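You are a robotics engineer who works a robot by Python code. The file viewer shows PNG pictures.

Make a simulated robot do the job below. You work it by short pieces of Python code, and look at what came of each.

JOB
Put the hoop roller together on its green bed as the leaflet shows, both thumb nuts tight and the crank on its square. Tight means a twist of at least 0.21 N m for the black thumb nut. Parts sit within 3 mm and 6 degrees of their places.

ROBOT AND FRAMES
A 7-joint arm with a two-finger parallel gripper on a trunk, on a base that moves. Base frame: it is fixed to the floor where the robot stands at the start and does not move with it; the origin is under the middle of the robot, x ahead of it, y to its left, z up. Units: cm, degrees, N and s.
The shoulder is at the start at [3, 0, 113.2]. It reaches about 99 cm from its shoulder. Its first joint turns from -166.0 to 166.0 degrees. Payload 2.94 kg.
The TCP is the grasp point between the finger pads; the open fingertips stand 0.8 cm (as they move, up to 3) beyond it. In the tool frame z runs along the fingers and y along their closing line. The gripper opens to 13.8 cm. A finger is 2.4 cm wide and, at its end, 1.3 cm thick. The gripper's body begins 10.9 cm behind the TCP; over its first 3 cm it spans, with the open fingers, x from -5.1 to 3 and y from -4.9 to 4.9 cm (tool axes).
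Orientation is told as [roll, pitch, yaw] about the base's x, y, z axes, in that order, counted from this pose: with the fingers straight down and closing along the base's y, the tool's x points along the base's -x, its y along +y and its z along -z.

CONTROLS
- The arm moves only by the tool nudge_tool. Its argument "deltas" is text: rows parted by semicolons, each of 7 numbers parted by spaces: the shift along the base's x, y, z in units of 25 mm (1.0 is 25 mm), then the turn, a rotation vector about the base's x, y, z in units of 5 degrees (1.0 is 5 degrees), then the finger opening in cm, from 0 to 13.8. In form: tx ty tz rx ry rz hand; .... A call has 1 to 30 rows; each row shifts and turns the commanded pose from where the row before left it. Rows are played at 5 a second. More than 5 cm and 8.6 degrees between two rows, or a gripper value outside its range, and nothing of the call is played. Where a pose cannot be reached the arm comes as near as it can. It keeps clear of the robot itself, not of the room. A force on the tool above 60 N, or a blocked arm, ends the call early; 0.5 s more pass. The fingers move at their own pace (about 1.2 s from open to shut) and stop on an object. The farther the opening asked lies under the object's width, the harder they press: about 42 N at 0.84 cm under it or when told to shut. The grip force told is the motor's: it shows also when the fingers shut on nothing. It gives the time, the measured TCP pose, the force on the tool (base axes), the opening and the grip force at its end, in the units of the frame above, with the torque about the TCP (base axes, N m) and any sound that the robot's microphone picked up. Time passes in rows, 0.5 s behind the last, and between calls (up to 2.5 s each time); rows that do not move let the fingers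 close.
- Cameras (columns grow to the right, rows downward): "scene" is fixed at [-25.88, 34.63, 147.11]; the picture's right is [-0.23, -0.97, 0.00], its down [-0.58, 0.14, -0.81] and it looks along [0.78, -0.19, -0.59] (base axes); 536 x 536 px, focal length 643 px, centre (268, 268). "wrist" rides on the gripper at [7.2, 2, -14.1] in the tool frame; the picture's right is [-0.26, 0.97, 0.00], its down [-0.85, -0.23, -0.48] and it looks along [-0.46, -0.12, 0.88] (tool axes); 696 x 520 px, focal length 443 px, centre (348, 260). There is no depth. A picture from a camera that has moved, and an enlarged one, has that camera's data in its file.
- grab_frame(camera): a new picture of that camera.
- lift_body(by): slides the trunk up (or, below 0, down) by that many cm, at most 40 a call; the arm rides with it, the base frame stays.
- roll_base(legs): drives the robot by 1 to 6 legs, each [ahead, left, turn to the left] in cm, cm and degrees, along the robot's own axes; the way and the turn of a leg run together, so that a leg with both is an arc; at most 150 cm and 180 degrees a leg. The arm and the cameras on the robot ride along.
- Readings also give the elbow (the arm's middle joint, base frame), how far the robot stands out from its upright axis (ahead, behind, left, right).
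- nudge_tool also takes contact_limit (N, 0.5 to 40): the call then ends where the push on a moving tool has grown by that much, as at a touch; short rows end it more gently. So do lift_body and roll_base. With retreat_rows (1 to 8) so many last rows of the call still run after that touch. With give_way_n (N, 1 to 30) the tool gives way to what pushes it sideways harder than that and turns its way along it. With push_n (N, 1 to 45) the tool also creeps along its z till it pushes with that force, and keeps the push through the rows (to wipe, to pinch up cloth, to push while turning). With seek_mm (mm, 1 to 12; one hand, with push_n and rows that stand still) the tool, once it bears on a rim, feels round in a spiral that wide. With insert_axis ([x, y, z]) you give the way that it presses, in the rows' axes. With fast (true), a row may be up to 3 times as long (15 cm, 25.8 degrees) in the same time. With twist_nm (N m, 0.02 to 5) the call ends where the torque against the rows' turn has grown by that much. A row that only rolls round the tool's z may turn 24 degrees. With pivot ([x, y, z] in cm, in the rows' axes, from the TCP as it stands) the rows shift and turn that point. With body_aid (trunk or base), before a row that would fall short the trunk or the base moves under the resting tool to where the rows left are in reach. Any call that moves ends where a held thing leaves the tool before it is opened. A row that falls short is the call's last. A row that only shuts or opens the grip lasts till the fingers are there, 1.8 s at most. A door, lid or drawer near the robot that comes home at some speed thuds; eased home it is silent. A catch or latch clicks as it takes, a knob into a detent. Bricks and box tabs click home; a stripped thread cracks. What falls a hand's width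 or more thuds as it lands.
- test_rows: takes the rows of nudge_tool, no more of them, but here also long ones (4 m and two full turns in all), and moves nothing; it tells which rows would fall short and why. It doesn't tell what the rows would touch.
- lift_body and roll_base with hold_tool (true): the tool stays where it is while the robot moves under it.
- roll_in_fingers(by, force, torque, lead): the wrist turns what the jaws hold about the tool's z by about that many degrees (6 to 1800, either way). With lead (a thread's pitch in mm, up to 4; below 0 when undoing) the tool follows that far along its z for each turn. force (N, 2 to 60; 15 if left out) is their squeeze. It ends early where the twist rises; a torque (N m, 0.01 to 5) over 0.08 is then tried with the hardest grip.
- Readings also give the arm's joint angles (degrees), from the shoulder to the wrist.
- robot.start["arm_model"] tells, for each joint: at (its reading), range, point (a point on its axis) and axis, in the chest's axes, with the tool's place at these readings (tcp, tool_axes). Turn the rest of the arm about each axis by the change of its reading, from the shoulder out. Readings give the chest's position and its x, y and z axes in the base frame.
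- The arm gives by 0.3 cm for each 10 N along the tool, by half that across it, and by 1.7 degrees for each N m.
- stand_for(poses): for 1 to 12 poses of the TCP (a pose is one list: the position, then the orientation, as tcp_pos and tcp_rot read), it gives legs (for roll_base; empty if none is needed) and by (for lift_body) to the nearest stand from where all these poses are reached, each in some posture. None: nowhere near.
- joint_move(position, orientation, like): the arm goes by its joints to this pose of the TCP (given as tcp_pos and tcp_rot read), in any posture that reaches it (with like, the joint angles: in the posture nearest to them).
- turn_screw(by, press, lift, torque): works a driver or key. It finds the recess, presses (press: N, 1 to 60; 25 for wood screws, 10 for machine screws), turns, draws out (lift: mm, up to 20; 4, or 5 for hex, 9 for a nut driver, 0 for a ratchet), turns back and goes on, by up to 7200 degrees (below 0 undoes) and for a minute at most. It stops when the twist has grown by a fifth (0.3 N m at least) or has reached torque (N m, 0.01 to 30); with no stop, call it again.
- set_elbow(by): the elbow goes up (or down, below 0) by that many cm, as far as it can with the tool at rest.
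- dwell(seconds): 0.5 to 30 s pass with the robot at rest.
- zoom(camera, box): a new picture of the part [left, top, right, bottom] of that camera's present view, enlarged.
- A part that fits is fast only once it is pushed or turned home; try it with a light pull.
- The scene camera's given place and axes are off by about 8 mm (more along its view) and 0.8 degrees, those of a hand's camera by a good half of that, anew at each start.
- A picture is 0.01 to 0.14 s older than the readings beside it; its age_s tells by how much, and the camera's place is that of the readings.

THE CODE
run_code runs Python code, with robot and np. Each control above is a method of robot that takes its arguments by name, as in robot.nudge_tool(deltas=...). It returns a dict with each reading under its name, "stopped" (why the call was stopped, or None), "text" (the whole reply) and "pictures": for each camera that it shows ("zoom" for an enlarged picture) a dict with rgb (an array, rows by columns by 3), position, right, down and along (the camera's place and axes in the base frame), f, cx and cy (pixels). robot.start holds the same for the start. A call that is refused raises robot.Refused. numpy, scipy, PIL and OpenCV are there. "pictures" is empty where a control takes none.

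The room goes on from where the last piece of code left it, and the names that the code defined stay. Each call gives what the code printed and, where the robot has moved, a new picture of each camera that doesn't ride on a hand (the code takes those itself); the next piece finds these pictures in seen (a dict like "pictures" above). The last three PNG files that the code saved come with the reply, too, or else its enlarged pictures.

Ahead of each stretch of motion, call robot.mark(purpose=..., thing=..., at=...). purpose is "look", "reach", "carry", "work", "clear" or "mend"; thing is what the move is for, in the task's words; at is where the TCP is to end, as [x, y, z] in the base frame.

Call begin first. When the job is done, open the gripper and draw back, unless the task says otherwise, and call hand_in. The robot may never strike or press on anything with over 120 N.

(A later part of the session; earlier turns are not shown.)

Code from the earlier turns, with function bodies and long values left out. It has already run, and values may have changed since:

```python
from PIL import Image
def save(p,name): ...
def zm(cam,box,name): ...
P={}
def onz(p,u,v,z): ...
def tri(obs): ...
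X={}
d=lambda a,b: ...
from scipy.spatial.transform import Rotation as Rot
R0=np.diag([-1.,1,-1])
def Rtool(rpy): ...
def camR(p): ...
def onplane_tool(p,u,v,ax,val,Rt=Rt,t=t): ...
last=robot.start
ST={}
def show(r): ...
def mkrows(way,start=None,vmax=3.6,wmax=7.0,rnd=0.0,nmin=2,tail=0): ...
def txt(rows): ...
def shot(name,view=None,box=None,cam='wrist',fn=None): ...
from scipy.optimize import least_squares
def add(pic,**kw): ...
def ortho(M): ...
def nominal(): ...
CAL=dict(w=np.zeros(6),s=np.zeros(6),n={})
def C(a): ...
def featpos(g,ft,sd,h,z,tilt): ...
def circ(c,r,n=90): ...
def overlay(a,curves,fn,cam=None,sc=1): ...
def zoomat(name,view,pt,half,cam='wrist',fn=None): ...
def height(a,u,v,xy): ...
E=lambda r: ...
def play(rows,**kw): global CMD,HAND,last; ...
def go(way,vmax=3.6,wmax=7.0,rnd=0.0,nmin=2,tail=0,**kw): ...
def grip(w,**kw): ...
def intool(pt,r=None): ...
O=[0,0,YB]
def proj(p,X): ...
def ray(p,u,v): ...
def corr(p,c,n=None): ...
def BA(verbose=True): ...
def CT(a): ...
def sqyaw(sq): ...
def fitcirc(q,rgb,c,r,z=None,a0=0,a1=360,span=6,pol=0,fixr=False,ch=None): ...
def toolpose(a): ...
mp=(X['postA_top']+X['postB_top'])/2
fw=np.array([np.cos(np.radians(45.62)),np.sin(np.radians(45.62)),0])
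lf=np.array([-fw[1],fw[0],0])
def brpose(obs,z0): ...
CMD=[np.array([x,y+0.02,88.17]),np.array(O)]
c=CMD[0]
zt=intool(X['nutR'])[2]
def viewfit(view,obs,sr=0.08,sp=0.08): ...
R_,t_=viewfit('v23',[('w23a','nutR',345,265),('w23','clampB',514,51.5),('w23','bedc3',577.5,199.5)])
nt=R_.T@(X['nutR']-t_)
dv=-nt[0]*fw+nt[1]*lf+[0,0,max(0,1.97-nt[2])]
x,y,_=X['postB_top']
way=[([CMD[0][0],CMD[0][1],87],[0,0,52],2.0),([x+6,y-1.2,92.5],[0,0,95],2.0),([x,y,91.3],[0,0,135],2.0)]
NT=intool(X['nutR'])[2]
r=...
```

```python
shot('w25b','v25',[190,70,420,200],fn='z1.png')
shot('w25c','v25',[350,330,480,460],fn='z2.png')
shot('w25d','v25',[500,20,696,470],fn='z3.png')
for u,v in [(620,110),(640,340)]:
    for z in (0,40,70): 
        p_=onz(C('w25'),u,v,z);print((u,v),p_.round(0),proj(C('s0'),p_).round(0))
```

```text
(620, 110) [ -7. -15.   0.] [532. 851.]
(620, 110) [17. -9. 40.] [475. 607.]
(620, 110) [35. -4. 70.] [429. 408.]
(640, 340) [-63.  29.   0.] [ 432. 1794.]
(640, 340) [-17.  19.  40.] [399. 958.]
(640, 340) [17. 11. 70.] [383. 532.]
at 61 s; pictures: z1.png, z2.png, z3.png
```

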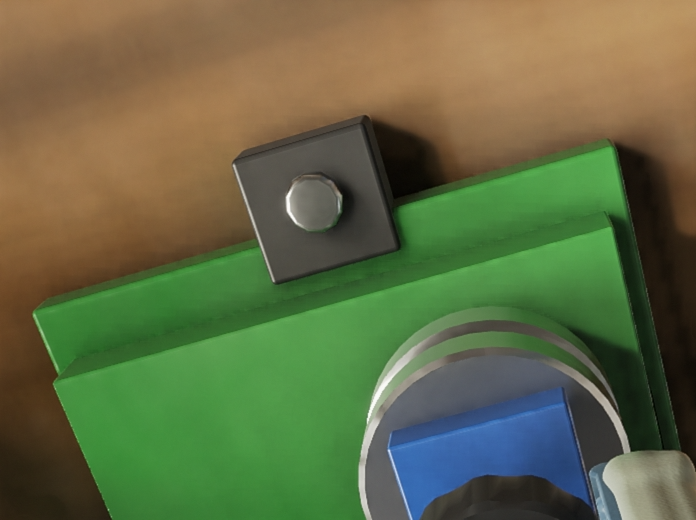

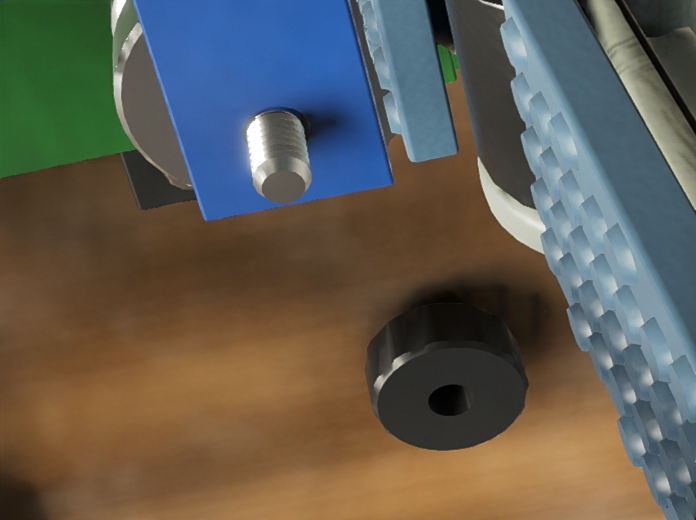

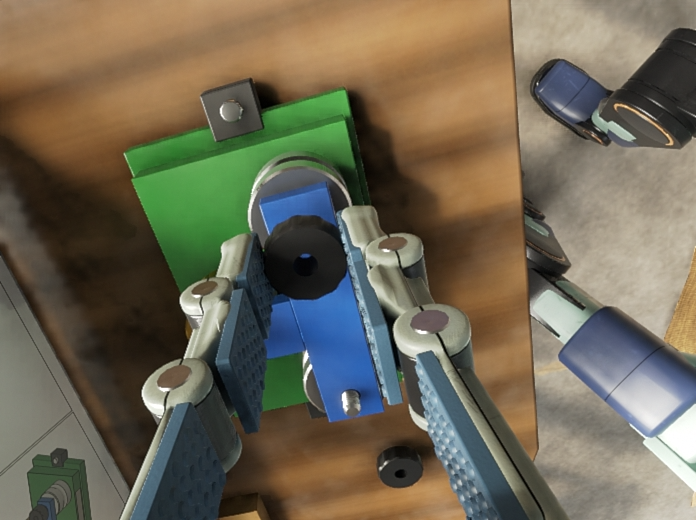

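```python
add('w25b',clampB=(314,204),bedc3=(53,381),bedc4=(611,225));add('w25c',postA_top=(283.5,187),nutL=(450.5,400))
add('w25a',heldN=(328.5,294));add('s_g25',heldN=(275.5,199),bedc4=(458,464));add('s_nL',nutL=(262,227.5))
add('w23a',nutR=(345,265));add('w23',clampB=(514,51.5),bedc3=(577.5,199.5))
BA(['postA_top','postB_top','hole','heldN','nutL'])
R_,t_=toolpose('w25a');print(t_,Rot.from_matrix(R_@R0).as_euler('xyz',degrees=True),R_.T@(X['heldN']-t_))
print(t_+R_@[-0.058,0,2.07],t_+R_@[-0.058,0,3.6])
```

```text
w [-0.06  0.46 -0.08 -0.57 -0.69  0.09  0.33 -0.19] +- [0.06 0.05 0.03 0.02 0.07 0.14 0.21 0.22]
s [-0.18 -0.99 -0.04 -0.42 -0.81 -1.58 -0.42  0.39] +- [0.07 0.07 0.05 0.12 0.17 0.54 0.52 1.5 ]
g [[1.18, -0.02, 0.0], [1.15, 0.15, 3.17], [1.15, 0.25, 7.14], [1.27, 1.41, 3.46], [1.27, 1.52, 7.47], [-2.07, 4.9, -12.1], [2.13, 4.88, -12.1], [-2.01, 4.95, -16.32], [2.13, 4.88, -16.27]] {'v0': (13.8, [0.795, 0.002]), 'v1': (10.39, [2.131, -0.001]), 'v2': (6.28, [2.853, -0.001])}
worst [(4.1, 'k1', 's_g0'), (3.6, 'k2', 's_g1'), (3.4, 'tipF', 'w0fl'), (3.2, 'p1F', 'w2fl'), (3.1, 'p1B', 'w1fr'), (3.1, 'k1', 's_g1'), (3.0, 'sc0', 's_g1'), (2.9, 'p2F', 'w1fl')] median 0.7
{'v0': [0.05, -0.02, -0.04, 0.03, 0.02, 0.02], 'v1': [-0.04, 0.04, 0.01, -0.02, -0.01, -0.0], 'v11': [0.07, -0.01, 0.11, 0.12, 0.13, -0.05], 'v12': [-0.03, 0.04, 0.0, -0.06, -0.03, -0.04], 'v15': [0.06, -0.08, -0.1, 0.07, 0.01, 0.01], 'v2': [0.04, 0.03, -0.04, -0.01, 0.04, -0.0], 'v20': [-0.08, -0.04, -0.01, 0.01, -0.04, 0.06], 'v23': [0.0, 0.02, 0.01, -0.03, 0.0, -0.01], 'v25': [-0.08, 0.02, 0.03, -0.08, -0.06, -0.06], 'v3': [0.0, -0.02, -0.02, 0.03, -0.02, 0.02], 'v4': [0.03, -0.06, 0.0, 0.1, 0.05, 0.0], 'v6': [-0.01, -0.01, 0.13, -0.06, -0.02, 0.1], 'v7': [-0.02, 0.04, 0.0, -0.05, -0.02, -0.03], 'v8':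 [0.0, 0.03, 0.02, -0.03, 0.01, 0.0], 'v9': [-0.02, -0.03, -0.02, 0.04, -0.03, 0.01]}
postA_top [45.   14.28 86.77] [0.03 0.02 0.15]
postB_top [51.59  7.84 86.75] [0.03 0.02 0.15]
hole [51.51 14.34 82.15] [0.04 0.03 0.15]
heldN [51.52  7.82 89.04] [0.03 0.02 0.15]
nutL [35.99 21.09 81.38] [0.03 0.03 0.15]
[51.55738621  7.78696175 91.10663723] [  0.10857286   0.11816125 135.25331658] [-0.05661969  0.00272741  2.06325925]
[51.51646373  7.822001   89.03652573] [51.5166637   7.8177206  87.50653173]
at 61 s; pictures: none, as the robot has not moved
```

```python
O2=[0,0,135];x,y=CMD[0][:2]+[0.06,0.02]
r=go([([x,y,89.9],O2,2.0)],vmax=0.25,contact_limit=4)
zoomat('s_g26','v26',[x,y,87.2],25,cam='scene',fn='z2.png')
zoomat('w26a','v26',np.array(last['tcp_pos'])-[0,0,3],80,fn='z1.png');
```

```text
{'time': 62.4, 'stopped': None, 'tcp_pos': [51.55, 7.83, 89.76], 'tcp_rot': [0.1, 0.2, 135.1], 'force': [-0.9, -0.6, 1.0], 'torque': [0.01, 0.03, 0.03], 'gripper_width': 2.91, 'grasp_force': 35.3, 'joint angles': [17.6, 39.9, 35.4, 103.5, -31.0, 46.7, -101.8]}
  cmd [51.62  7.82 89.9 ] [  0.   0. 135.]
at 62 s; pictures: scene, z2.png, z1.png
```

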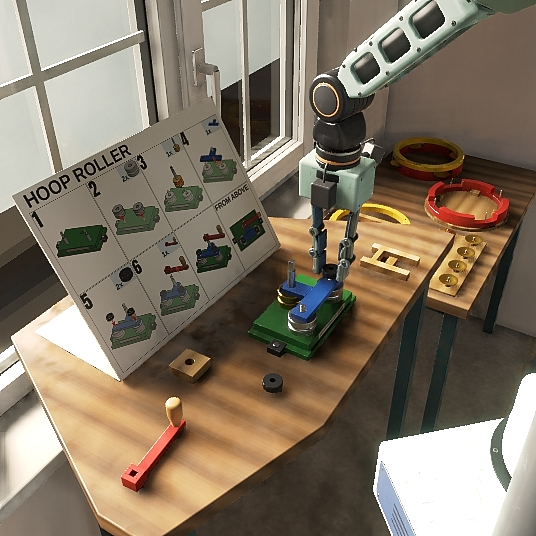

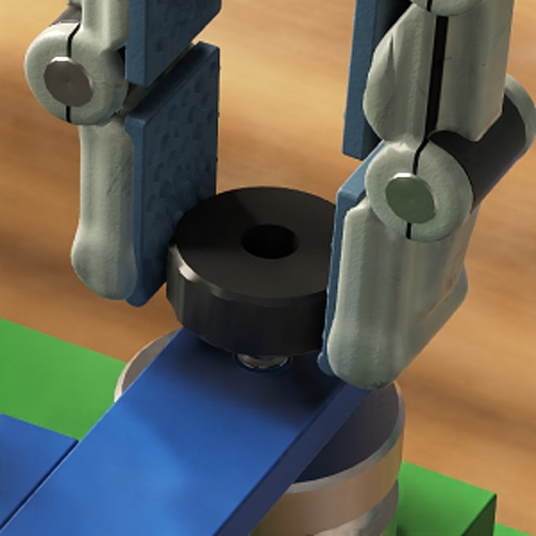

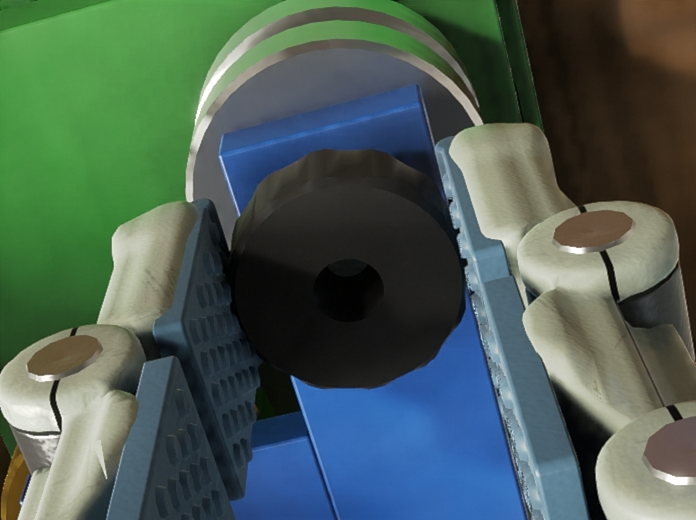

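```python
print([l for l in last['text'].split('\n') if 'allow' in l or 'elbow' in l])
def nuth(name,pt,z0,fn=None,a0=0,a1=360):
    zoomat(name,None,[pt[0],pt[1],z0-0.6],20,cam='scene',fn=fn)
print('top',height('s_g26',270,242.5,X['postB_top']))
robot.mark(purpose='work',thing='black thumb nut',at=[x,y,89.2])
rows=[[0,0,0,0,0,-a/5,2.0] for a in [8,16]+[22]*9+[12,6]]
r=play(rows,push_n=4,twist_nm=0.15)
print(r['text'])
zoomat('s_g27','v27',[x,y,87.2],25,cam='scene',fn='z2.png')
zoomat('w27a','v27',np.array(last['tcp_pos'])-[0,0,3],80,fn='z1.png');
```

```text
['elbow: [27.59, -5.5, 138.86]', "joints allow a turn about the tool's z of: [340.0, -90.0]"]
top [51.59  7.82 87.73]
{'time': 65.6, 'stopped': None, 'tcp_pos': [51.54, 7.88, 89.71], 'tcp_rot': [0.1, 0.2, -105.2], 'force': [-1.2, -0.2, 4.7], 'torque': [0.02, 0.05, 0.01], 'gripper_width': 2.91, 'grasp_force': 34.7, 'joint angles': [-26.7, 36.7, -22.9, 103.7, 20.0, 43.5, 98.5]}
  cmd [51.54  7.88 89.71] [   0.1    0.2 -105.2]
time: 65.6
tcp_pos: [51.54, 7.88, 89.71]
tcp_rot: [0.1, 0.2, -105.2]
force: [-1.2, -0.2, 4.7]
torque: [0.02, 0.05, 0.01]
gripper_width: 2.91
grasp_force: 34.7
joint angles: [-26.7, 36.7, -22.9, 103.7, 20.0, 43.5, 98.5]
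elbow: [25.04, 9.71, 140.05]
joints allow a turn about the tool's z of: [100.0, -330.0]
trunk travel left (down, up): [-35.1, 10.2]
robot x, y, heading: [0.36, 0.4, -0.2]
stands out: [57.5, 28.3, 28.3, 28.3]
chest position: [0.04, 0.09, 113.13]
chest axes: [[1.0, 0.0, 0.0004], [0.0, 1.0, 0.0], [-0.0004, 0.0, 1.0]]
at 66 s; pictures: scene, z2.png, z1.png
```

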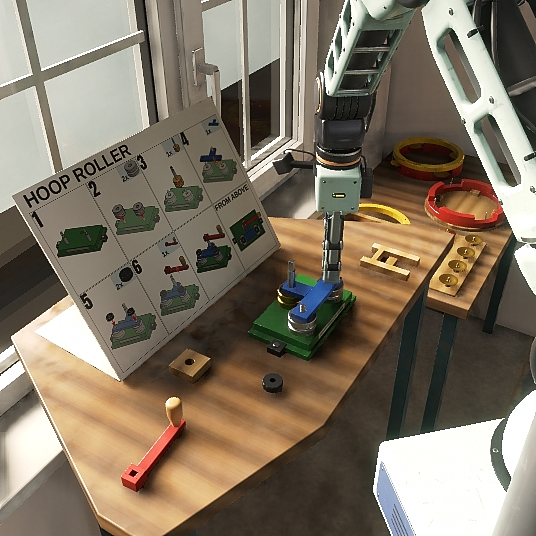

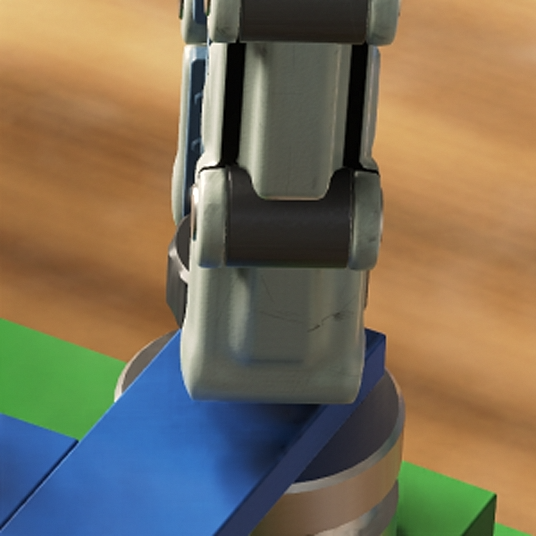

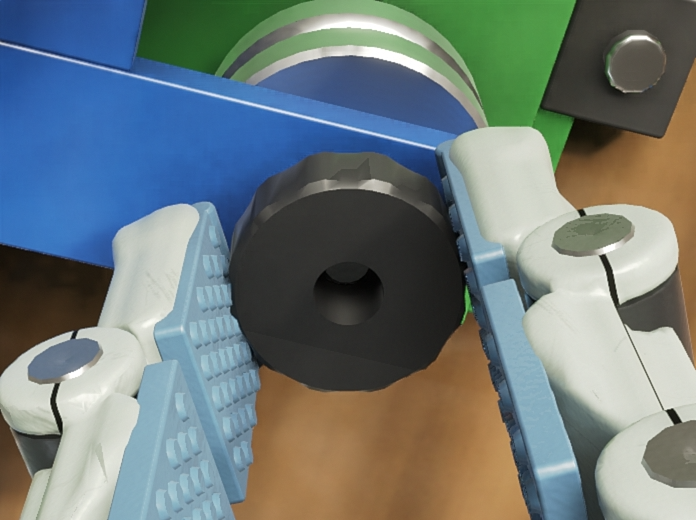

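```python
r=robot.roll_in_fingers(by=1800,force=10,torque=0.32,lead=1.5);last=r
print(r['text'])
CMD=[np.array(r['tcp_pos']),np.array(r['tcp_rot'])];HAND=r['gripper_width']
zoomat('s_g28','v28',[x,y,87.2],25,cam='scene',fn='z2.png')
zoomat('w28a','v28',np.array(last['tcp_pos'])-[0,0,3],80,fn='z1.png');
```

```text
time: 117.9
tcp_pos: [51.42, 7.77, 89.31]
tcp_rot: [-0.1, 0.3, -9.4]
force: [-0.1, 0.0, -0.1]
mean force: [-0.3, 0.24, -0.06]
torque: [-0.01, 0.01, -0.04]
gripper_width: 4.4
grasp_force: 0.0
joint angles: [-10.0, 35.3, -1.2, 103.5, 1.0, 41.6, 17.6]
elbow: [26.11, 4.11, 140.46]
trunk travel left (down, up): [-35.1, 10.2]
robot x, y, heading: [0.36, 0.4, -0.2]
stands out: [56.9, 28.3, 28.3, 28.3]
chest position: [0.08, 0.09, 113.12]
chest axes: [[1.0, 0.0, 0.0], [0.0, 1.0, 0.0], [0.0, 0.0, 1.0]]
fingers rolled: 1222.0
strokes: 9
stopped: the twist at the wrist rose to the torque asked for
at 118 s; pictures: scene, z2.png, z1.png
```

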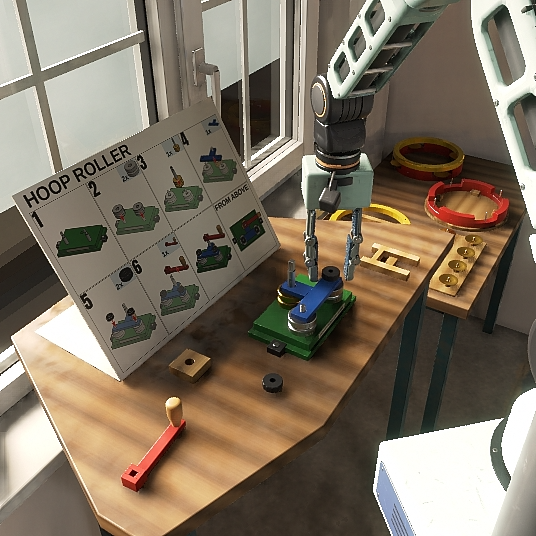

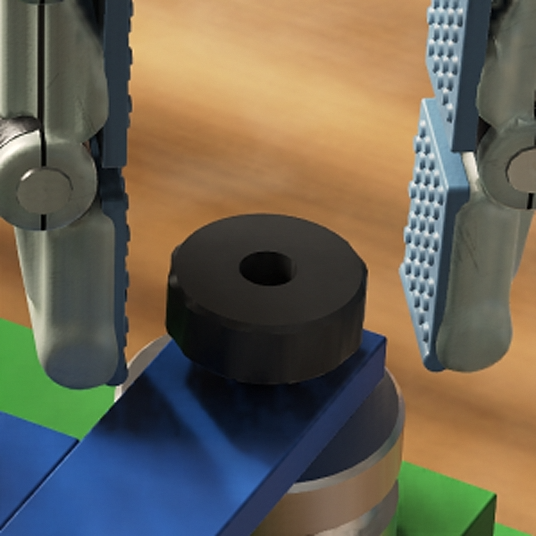

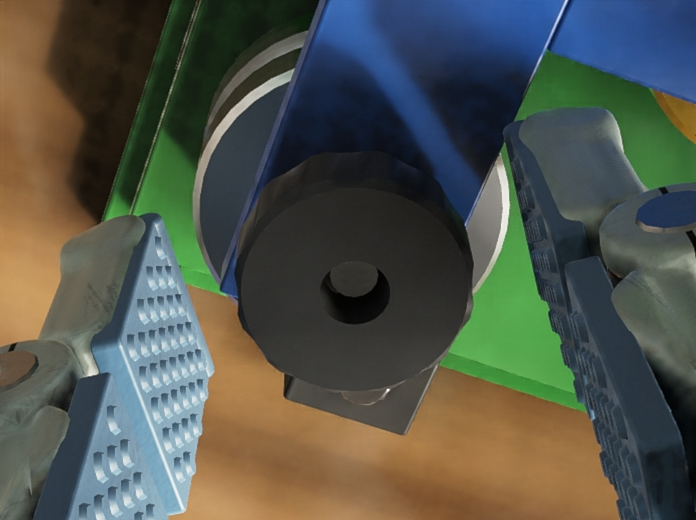

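```python
print('nut top',height('s_g28',268,268,X['postB_top']))
print('bridge top',tri([(C('s_g25'),366,332),(C('w25b'),567,403)]),tri([(C('s_d23'),254,426),(C('w25c'),392.5,184.5)]),tri([(C('s_d23'),159,393),(C('w25c'),205.5,220.5)]))
c=CMD[0];x,y,_=X['nutL'];O3=[0,0,60]
robot.mark(purpose='reach',thing='second black thumb nut',at=[x,y,83.45])
r=go([([c[0],c[1],94],[0,0,-4],4.5),([44,13.5,94],[0,0,25],4.6),([x,y,89.5],[0,0,56],4.6),([x,y,83.5],O3,4.6)],rnd=2.0,vmax=3.0,wmax=8)
shot('w29','v29',fn='w.png')
zoomat('w29a','v29',X['nutL'],80)
overlay('w29a',[circ(X['nutL'],1.4,30),circ(X['nutL'],.43,16)],'z1.png')
zt=intool(X['nutL'])[2];print(fitcirc(CT('w29a'),P['w29a']['rgb'],[0,0,zt],.43,span=12,pol=1))
print(toolpose('w29a')[1])
```

```text
nut top [51.59  7.83 87.26]
bridge top (array([51.55315629,  5.90465192, 85.70377734]), [0.0, 0.0]) (array([43.10521805, 14.17423362, 85.82927588]), [0.01, 0.01]) (array([44.99014181, 16.15084827, 85.74180796]), [0.02, 0.02])
{'time': 121.2, 'stopped': None, 'tcp_pos': [35.99, 21.08, 83.41], 'tcp_rot': [0.1, 0.1, 60.2], 'force': [0.5, -1.0, 0.7], 'torque': [0.02, 0.03, 0.01], 'gripper_width': 4.4, 'grasp_force': 0.1, 'joint angles': [-21.6, 33.6, 12.6, 124.1, -16.9, 24.1, -12.6]}
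  cmd [35.99 21.09 83.5 ] [ 0.  0. 60.]
(array([ 0.06072566, -0.00883178,  2.03235138]), np.float64(0.43228546016558644), np.float64(0.001868799130251786))
[35.97598606 21.12747784 83.36211618]
at 121 s; pictures: scene, w.png, z1.png
```

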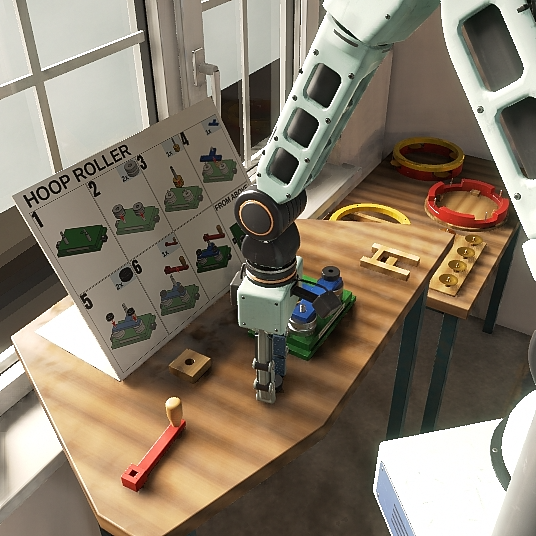

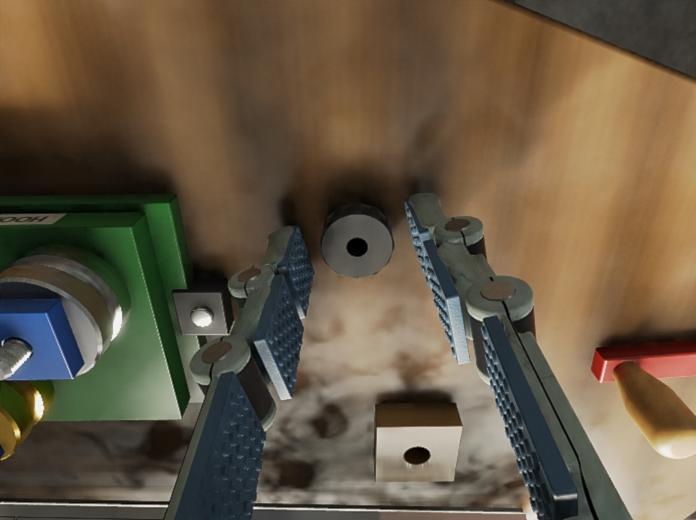

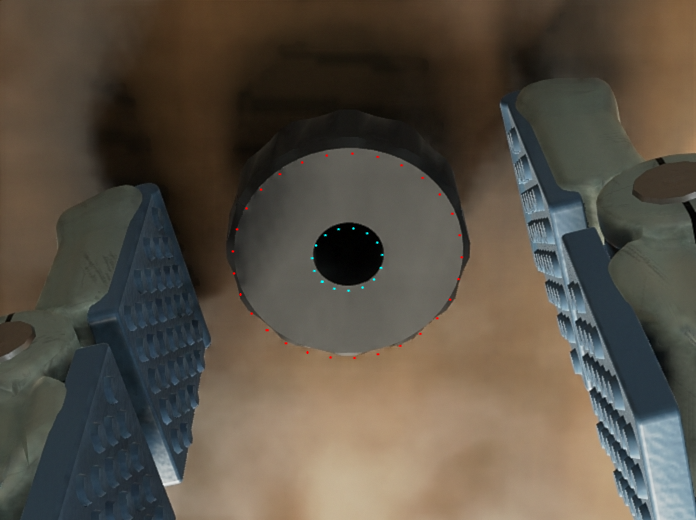

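```python
shot('w29c','v29',[570,320,696,470])
r=play([[-0.03/2.5,-0.045/2.5,0,0,0,0,3.6],[0,0,0,0,0,0,2.0]])
zoomat('w30a','v30',X['nutL'],80)
NT=intool(X['nutL'])[2];print(fitcirc(CT('w30a'),P['w30a']['rgb'],[0,0,NT],.43,span=12,pol=1))
if 2.6<r['gripper_width']<3.2:
    x,y,_=X['postA_top'];c=CMD[0]
    robot.mark(purpose='carry',thing='second black thumb nut',at=[x,y,89.8])
    r=go([([c[0],c[1],88.5],[0,0,72],2.0),([x-5,y+3.8,92.2],[0,0,112],2.0),([x,y,91.3],O2,2.0)],rnd=2.0,vmax=3.0,wmax=8.0)
    shot('w31','v31',fn='w.png')
    zoomat('s_g31','v31',[x,y,87.5],30,cam='scene',fn='z2.png')
    zoomat('w31a','v31',np.array(last['tcp_pos'])-[0,0,3],80,fn='z1.png')
    print(fitcirc(CT('w31a'),P['w31a']['rgb'],[0,0,NT],.43,span=12,pol=1))
```

```text
{'time': 122.3, 'stopped': None, 'tcp_pos': [36.08, 21.11, 83.53], 'tcp_rot': [0.1, 0.1, 60.2], 'force': [0.1, -0.2, -0.3], 'torque': [0.0, 0.01, -0.01], 'gripper_width': 3.0, 'grasp_force': 36.5, 'joint angles': [-21.5, 33.4, 12.7, 124.1, -16.9, 24.2, -12.7]}
  cmd [35.96 21.05 83.5 ] [ 0.  0. 60.]
(array([0.06285824, 0.00444288, 2.1525848 ]), np.float64(0.43209604844536), np.float64(0.0009175672873569796))
{'time': 125.2, 'stopped': None, 'tcp_pos': [44.97, 14.19, 91.27], 'tcp_rot': [-0.1, 0.1, 135.2], 'force': [-0.6, 0.2, -0.3], 'torque': [0.01, 0.02, 0.0], 'gripper_width': 3.0, 'grasp_force': 36.2, 'joint angles': [9.6, 31.9, 34.9, 113.5, -26.7, 42.6, -93.8]}
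  cmd [45.   14.28 91.3 ] [  0.   0. 135.]
(array([0.04652007, 0.00386845, 2.1525848 ]), np.float64(0.42677365162273895), np.float64(0.008181217409999969))
at 125 s; pictures: scene, w.png, z2.png, z1.png
```

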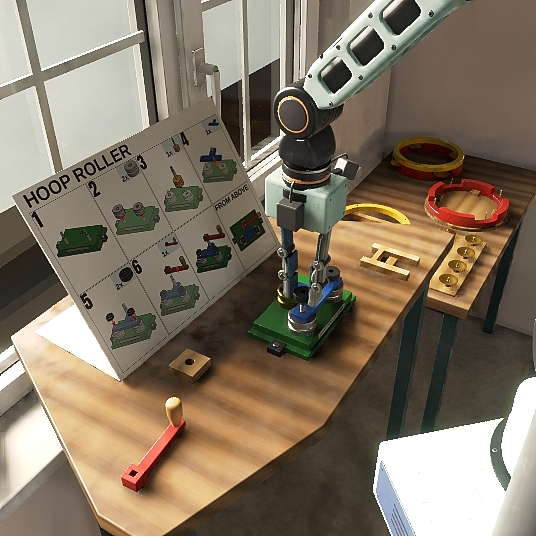

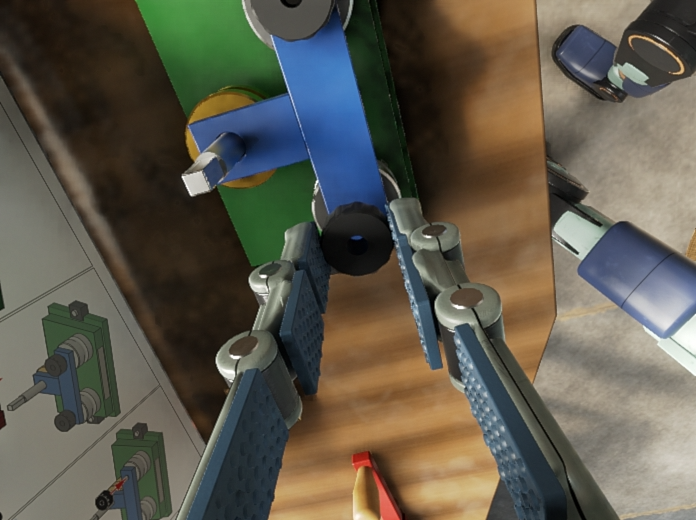

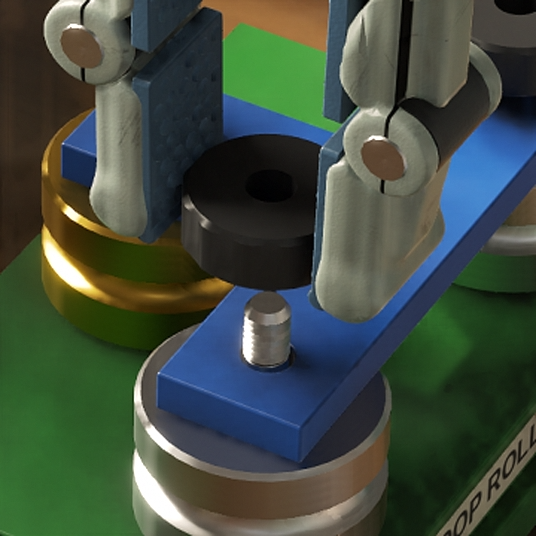

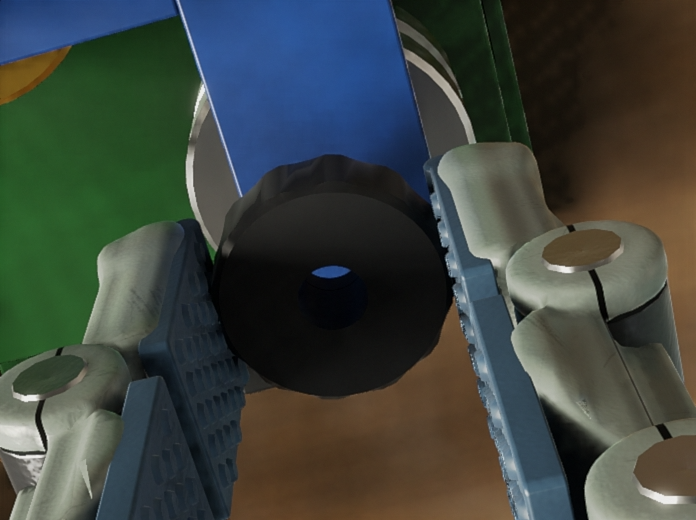

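```python
shot('w31s','v31',[165,125,255,205],fn='z1.png')
shot('w31b','v31',[215,0,375,290],fn='z2.png')
shot('w31c','v31',[320,440,430,520],fn='z3.png')
print(tri([(C('s_g31'),270,186),(C('w31a'),333.5,297.5)]),onz(C('s_g31'),267.5,302.5,86.77),X['postA_top'])
R_,t_=toolpose('w31a');print(t_,t_+R_@[0.06,0,2.15])
```

```text
(array([45.1023023 , 14.30087671, 89.24473635]), [0.05, 0.05]) [45.01366424 14.26389691 86.77      ] [45.00365625 14.27638445 86.76984098]
[45.07218031 14.38961742 91.41031955] [45.12044142 14.34492768 89.26048847]
at 125 s; pictures: z1.png, z2.png, z3.png
```

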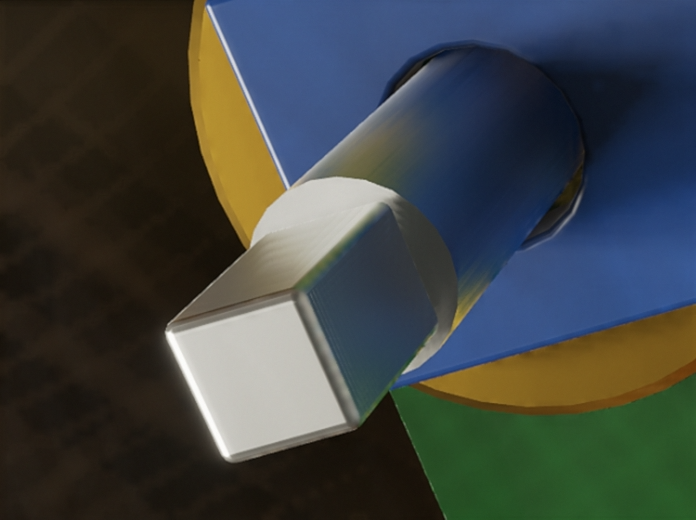

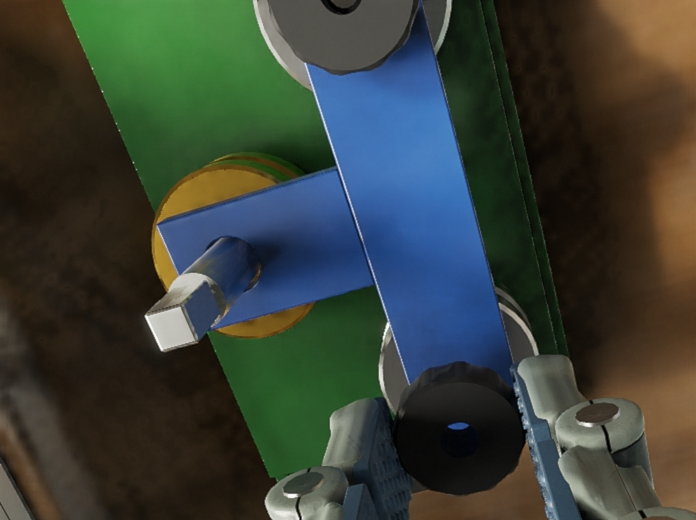

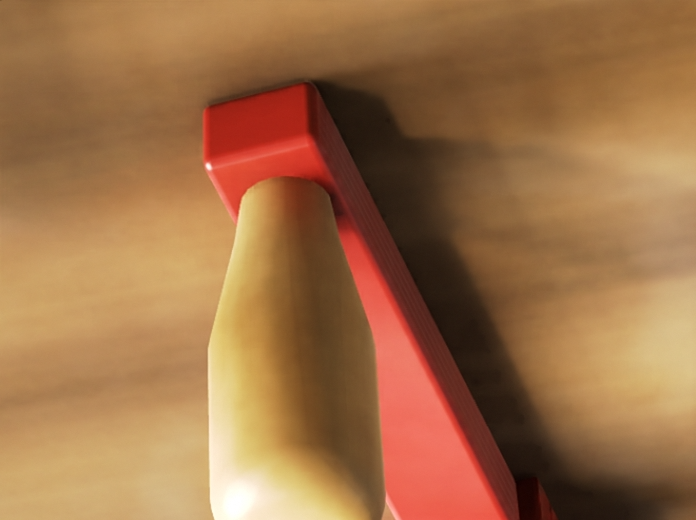

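```python
x,y=CMD[0][:2]+[-0.05,0.01]
r=go([([x,y,89.9],O2,2.0)],vmax=0.25,contact_limit=4)
zoomat('s_g32','v32',[x,y,87.2],25,cam='scene',fn='z2.png')
zoomat('w32a','v32',np.array(last['tcp_pos'])-[0,0,3],80,fn='z1.png');
```

```text
{'time': 127.0, 'stopped': "stopped in row 7: the force on the tool changed by as much as was asked; the commanded pose now lies on the row's line, as far along as the tool got", 'tcp_pos': [45.01, 14.21, 90.44], 'tcp_rot': [0.0, 0.0, 135.1], 'force': [-0.4, -0.2, 0.0], 'torque': [0.01, 0.03, 0.01], 'gripper_width': 3.0, 'grasp_force': 36.2, 'joint angles': [9.0, 32.9, 34.1, 113.6, -27.5, 41.5, -93.1]}
  cmd [45.01 14.21 90.44] [  0.    0.  135.1]
   ["stopped in row 7: the force on the tool changed by as much as was asked; the commanded pose now lies on the row's line, as far along as the tool got"]
at 127 s; pictures: scene, z2.png, z1.png
```

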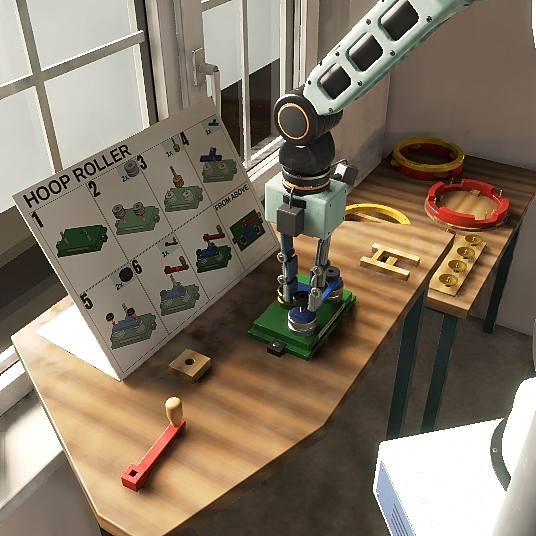

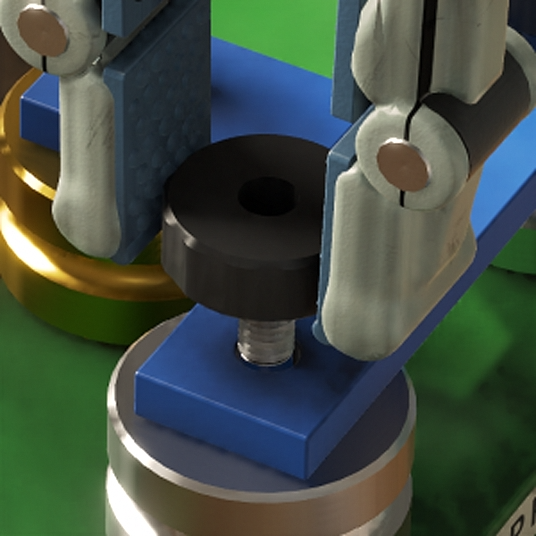

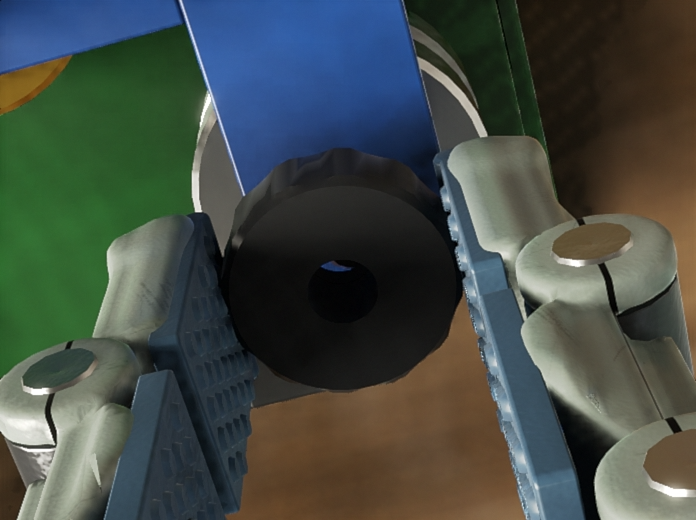

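```python
p=shot('w32b','v32',[332,222,382,268])
im=np.clip((p['rgb']/255.)**0.55*255,0,255).astype('uint8');P['w32g']=dict(p,rgb=im);ST['w32g']='v32'
overlay('w32g',[circ([0.06,0,2.15],.432,40),circ([0.06,0,3.72],.432,40),circ([0.06,0,3.72],.28,30)],'z1.png',cam=CT('w32g'))
shot('w32s','v32',[160,130,250,210],fn='z2.png')
print(tri([(C('s_g32'),267,196),(C('w32a'),343,290.5)]),height('s_g32',267,196,X['postA_top']))
R_,t_=toolpose('w32a');print(t_,t_+R_@[0.06,0,2.15])
```

```text
(array([45.09542313, 14.27081938, 88.36486502]), [0.01, 0.01]) [45.01 14.31 88.44]
[45.03177239 14.31064172 90.50567577] [45.07698781 14.26407324 88.35581835]
at 127 s; pictures: z1.png, z2.png
```

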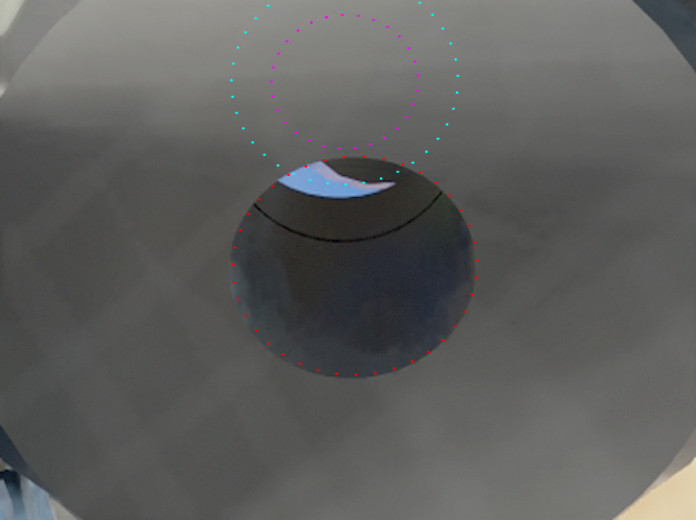

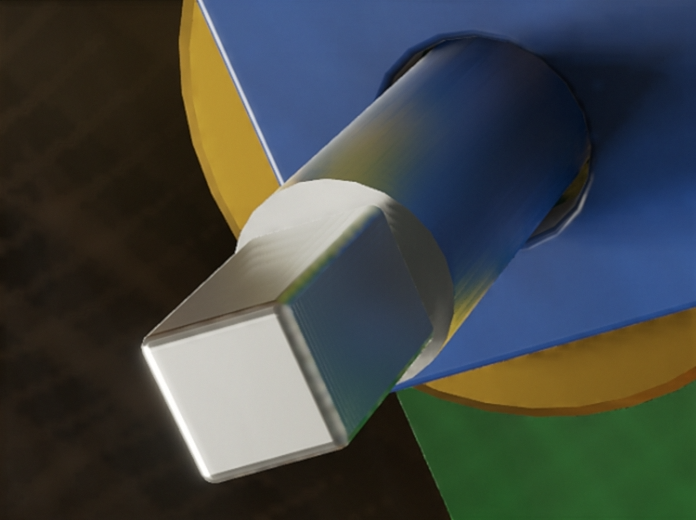

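```python
W=np.array([onz(CT('w32g'),u,v,3.70) for u,v in [(323,162),(345,176),(368,181.5),(392,183)]])
so=least_squares(lambda c:np.linalg.norm(W[:,:2]-c,axis=1)-0.285,[0.06,0.1]);print(so.x,so.fun)
dv=R_@np.r_[so.x-[0.06,0],0];print('by bore',dv,'by map',X['postA_top'][:2]-[45.09,14.27])
dxy=0.65*dv[:2]+0.35*(X['postA_top'][:2]-[45.09,14.27]);print(dxy)
CMD=[np.array([x,y,90.44]),np.array(O2)]
if np.linalg.norm(dxy)<0.3:
    x,y=CMD[0][:2]+dxy
    r=go([([x,y,90.42],O2,2.0),([x,y,89.8],O2,2.0)],vmax=0.2,contact_limit=4)
    zoomat('s_g33','v33',[x,y,87.2],25,cam='scene',fn='z2.png')
    p=shot('w33b','v33',[332,222,382,268]);Image.fromarray(np.clip((p['rgb']/255.)**0.55*255,0,255).astype('uint8')).save('z1.png')
```

```text
[-0.10284868  0.09187251] [ 0.00264564 -0.00111685 -0.00491777  0.00415872]
by bore [-0.1801861   0.04993108 -0.00032629] by map [-0.08634375  0.00638445]
[-0.14734128  0.03468976]
{'time': 128.4, 'stopped': None, 'tcp_pos': [44.8, 14.23, 89.81], 'tcp_rot': [0.0, 0.1, 135.1], 'force': [0.9, -1.0, 2.2], 'torque': [-0.03, 0.01, 0.01], 'gripper_width': 3.0, 'grasp_force': 36.4, 'joint angles': [8.5, 33.3, 33.6, 114.0, -28.0, 40.8, -92.5]}
  cmd [44.81 14.32 89.8 ] [  0.   0. 135.]
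at 128 s; pictures: scene, z2.png, z1.png
```

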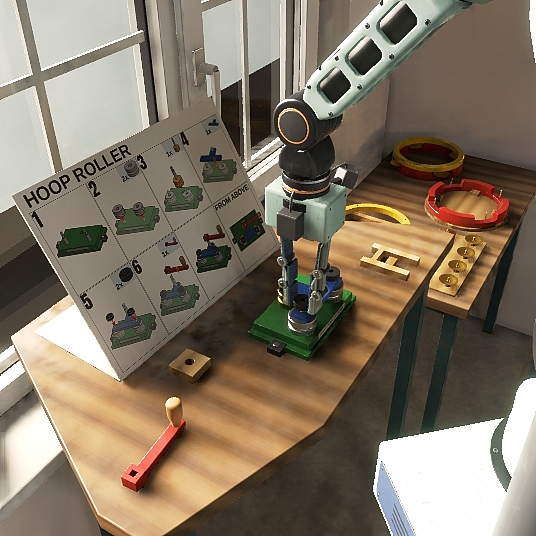

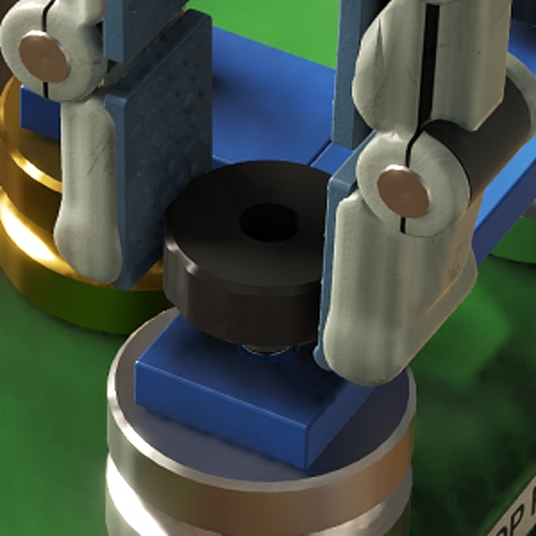

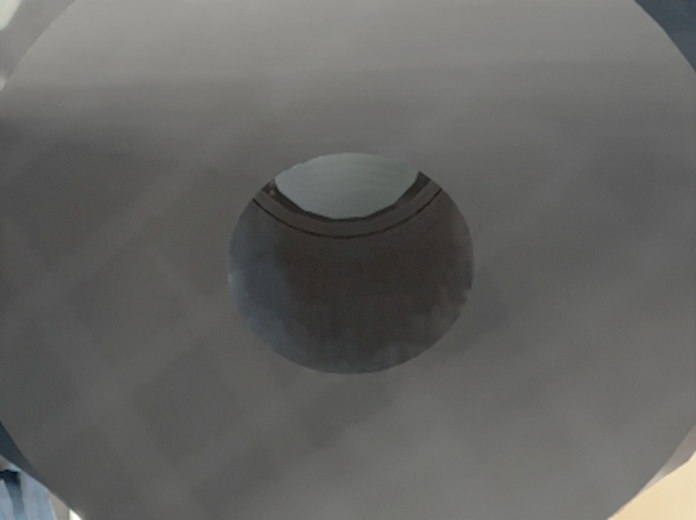

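```python
print('top',height('s_g33',270,222,X['postA_top']))
robot.mark(purpose='work',thing='second black thumb nut',at=[x,y,89.3])
rows=[[0,0,0,0,0,-a/5,2.0] for a in [8,16]+[22]*9+[12,6]]
r=play(rows,push_n=4,twist_nm=0.15)
p=shot('w34b','v34',[332,222,382,268]);Image.fromarray(np.clip((p['rgb']/255.)**0.55*255,0,255).astype('uint8')).save('z1.png')
shot('w34','v34',fn='w.png');
```

```text
top [45.   14.26 87.79]
{'time': 131.7, 'stopped': None, 'tcp_pos': [44.88, 14.14, 89.83], 'tcp_rot': [0.1, -0.2, -105.2], 'force': [0.4, -4.1, 4.5], 'torque': [0.01, 0.06, 0.02], 'gripper_width': 3.0, 'grasp_force': 35.9, 'joint angles': [-39.3, 31.4, -25.0, 114.0, 20.2, 38.9, 106.8]}
  cmd [44.88 14.14 89.83] [   0.1   -0.2 -105.2]
at 132 s; pictures: scene, z1.png, w.png
```

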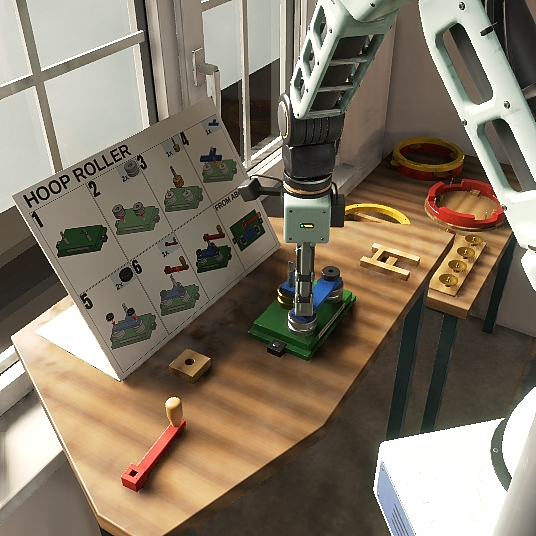

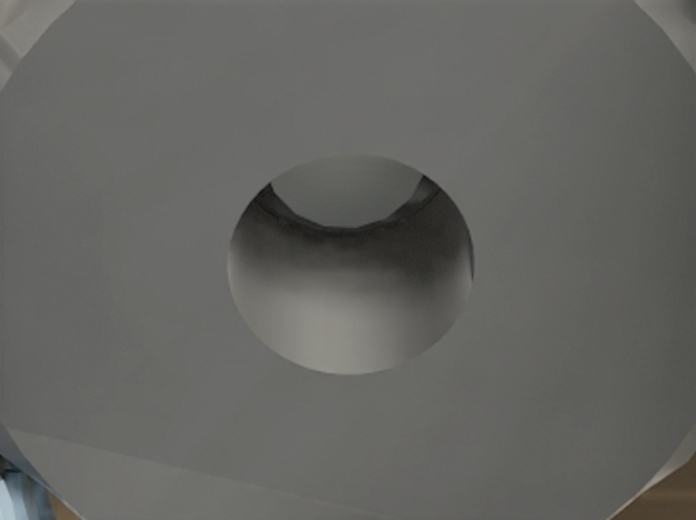

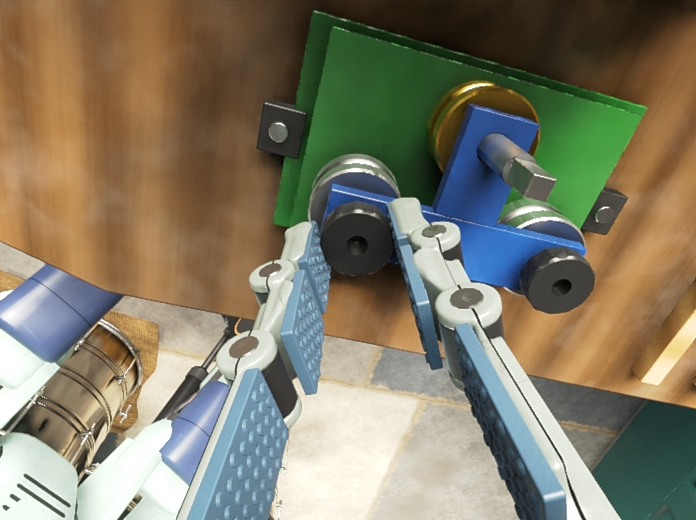

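```python
shot('w34s','v34',[480,130,570,210]);shot('w34c','v34',[250,10,660,320])
r=robot.roll_in_fingers(by=1800,force=10,torque=0.32,lead=1.5);last=r
print(r['text'])
CMD=[np.array(r['tcp_pos']),np.array(r['tcp_rot'])];HAND=r['gripper_width']
zoomat('s_g35','v35',[x,y,87.2],25,cam='scene',fn='z2.png')
shot('w35','v35',fn='w.png')
zoomat('s_ck',None,[25,41.5,81],22,cam='scene',fn='z3.png');
```

```text
time: 182.9
tcp_pos: [44.87, 14.17, 89.35]
tcp_rot: [-0.3, -0.3, -0.8]
force: [0.4, 1.1, -0.5]
mean force: [-0.03, 0.29, -0.1]
torque: [-0.01, 0.02, -0.04]
gripper_width: 4.55
grasp_force: 0.1
joint angles: [-18.8, 29.5, 0.2, 114.2, -0.7, 36.1, 20.4]
elbow: [22.53, 6.62, 142.85]
trunk travel left (down, up): [-35.1, 10.2]
robot x, y, heading: [0.36, 0.4, -0.2]
stands out: [50.0, 28.3, 28.3, 28.3]
chest position: [0.08, 0.09, 113.12]
chest axes: [[1.0, 0.0, 0.0], [0.0, 1.0, 0.0], [0.0, 0.0, 1.0]]
fingers rolled: 1213.0
strokes: 9
stopped: the twist at the wrist rose to the torque asked for
at 183 s; pictures: scene, z2.png, w.png, z3.png
```

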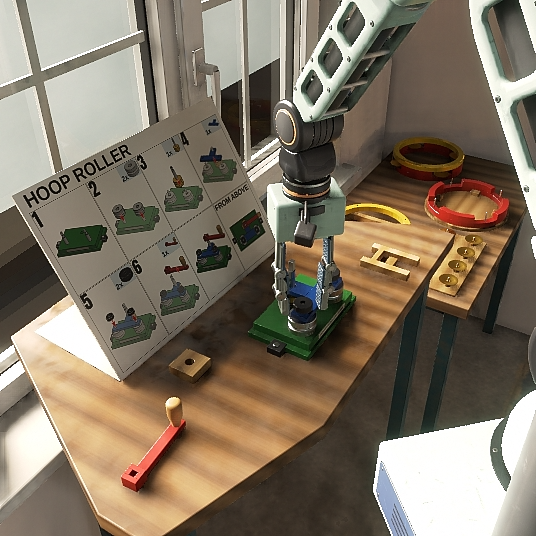

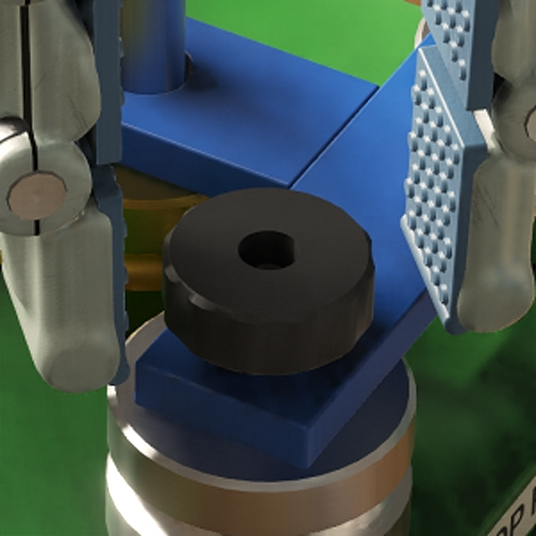

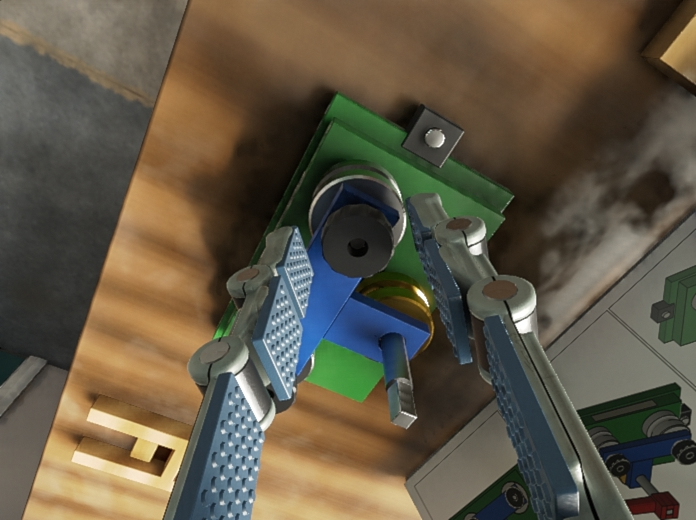

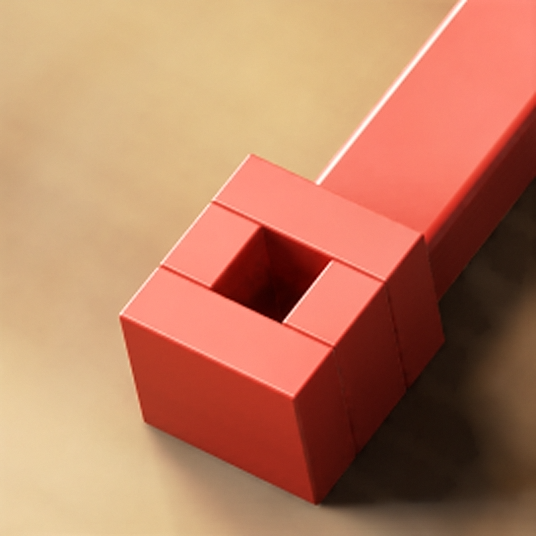

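```python
print('nut2 top',height('s_g35',268,250,X['postA_top']))
q=C('s_ck');ZT=79.8
b=onz(q,316,504,ZT);zc=height('s_ck',296,398,b)[2];print(b,zc,height('s_ck',120,315,onz(q,145,423,ZT)))
head=np.array([onz(q,u,v,zc) for u,v in [(120,315),(296,398),(425,236),(251,153)]]);hole=np.array([onz(q,u,v,zc) for u,v in [(209,289),(283,324),(332,260),(261,226)]])
print(head.mean(0),sqyaw(head),hole.mean(0),sqyaw(hole))
zoomat('s_ck2',None,[28.5,38,82],55,cam='scene',fn='z1.png')
zoomat('w35s','v35',[51.5,14.33,90],35,fn='z2.png');shot('w35b','v35',[310,85,530,235])
save(P['w34s'],'z3.png')
for a,cs in [('w31s',[(164,327),(300,289),(361,429),(229,465)]),('w32s',[(139,342),(283,301),(349,448),(207,486)])]:
    s_=np.array([onz(C(a),u,v,90.52) for u,v in cs]);print(a,s_.mean(0),sqyaw(s_))
```

```text
nut2 top [45.   14.27 87.28]
[23.01133194 41.25622128 79.8       ] 81.56 [24.37 42.9  81.6 ]
[24.52839611 41.36816475 81.56      ] (np.float64(49.95517036191296), array([2.17, 2.14, 2.2 , 2.17]), array([50.4, 49.6, 49.6, 50.2])) [24.53163663 41.38715446 81.56      ] (np.float64(50.06605479242615), array([0.92, 0.84, 0.89, 0.85]), array([50.2, 51.1, 49.7, 49.2]))
w31s [51.4478156  14.52174211 90.52      ] (np.float64(45.50481931136102), array([0.77, 0.79, 0.76, 0.79]), array([45.4, 45.3, 45.5, 45.8]))
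w32s [51.41647133 14.39503264 90.52      ] (np.float64(45.39223276097535), array([0.77, 0.79, 0.78, 0.78]), array([45.8, 45.4, 45.3, 45.1]))
at 183 s; pictures: z1.png, z2.png, z3.png
```

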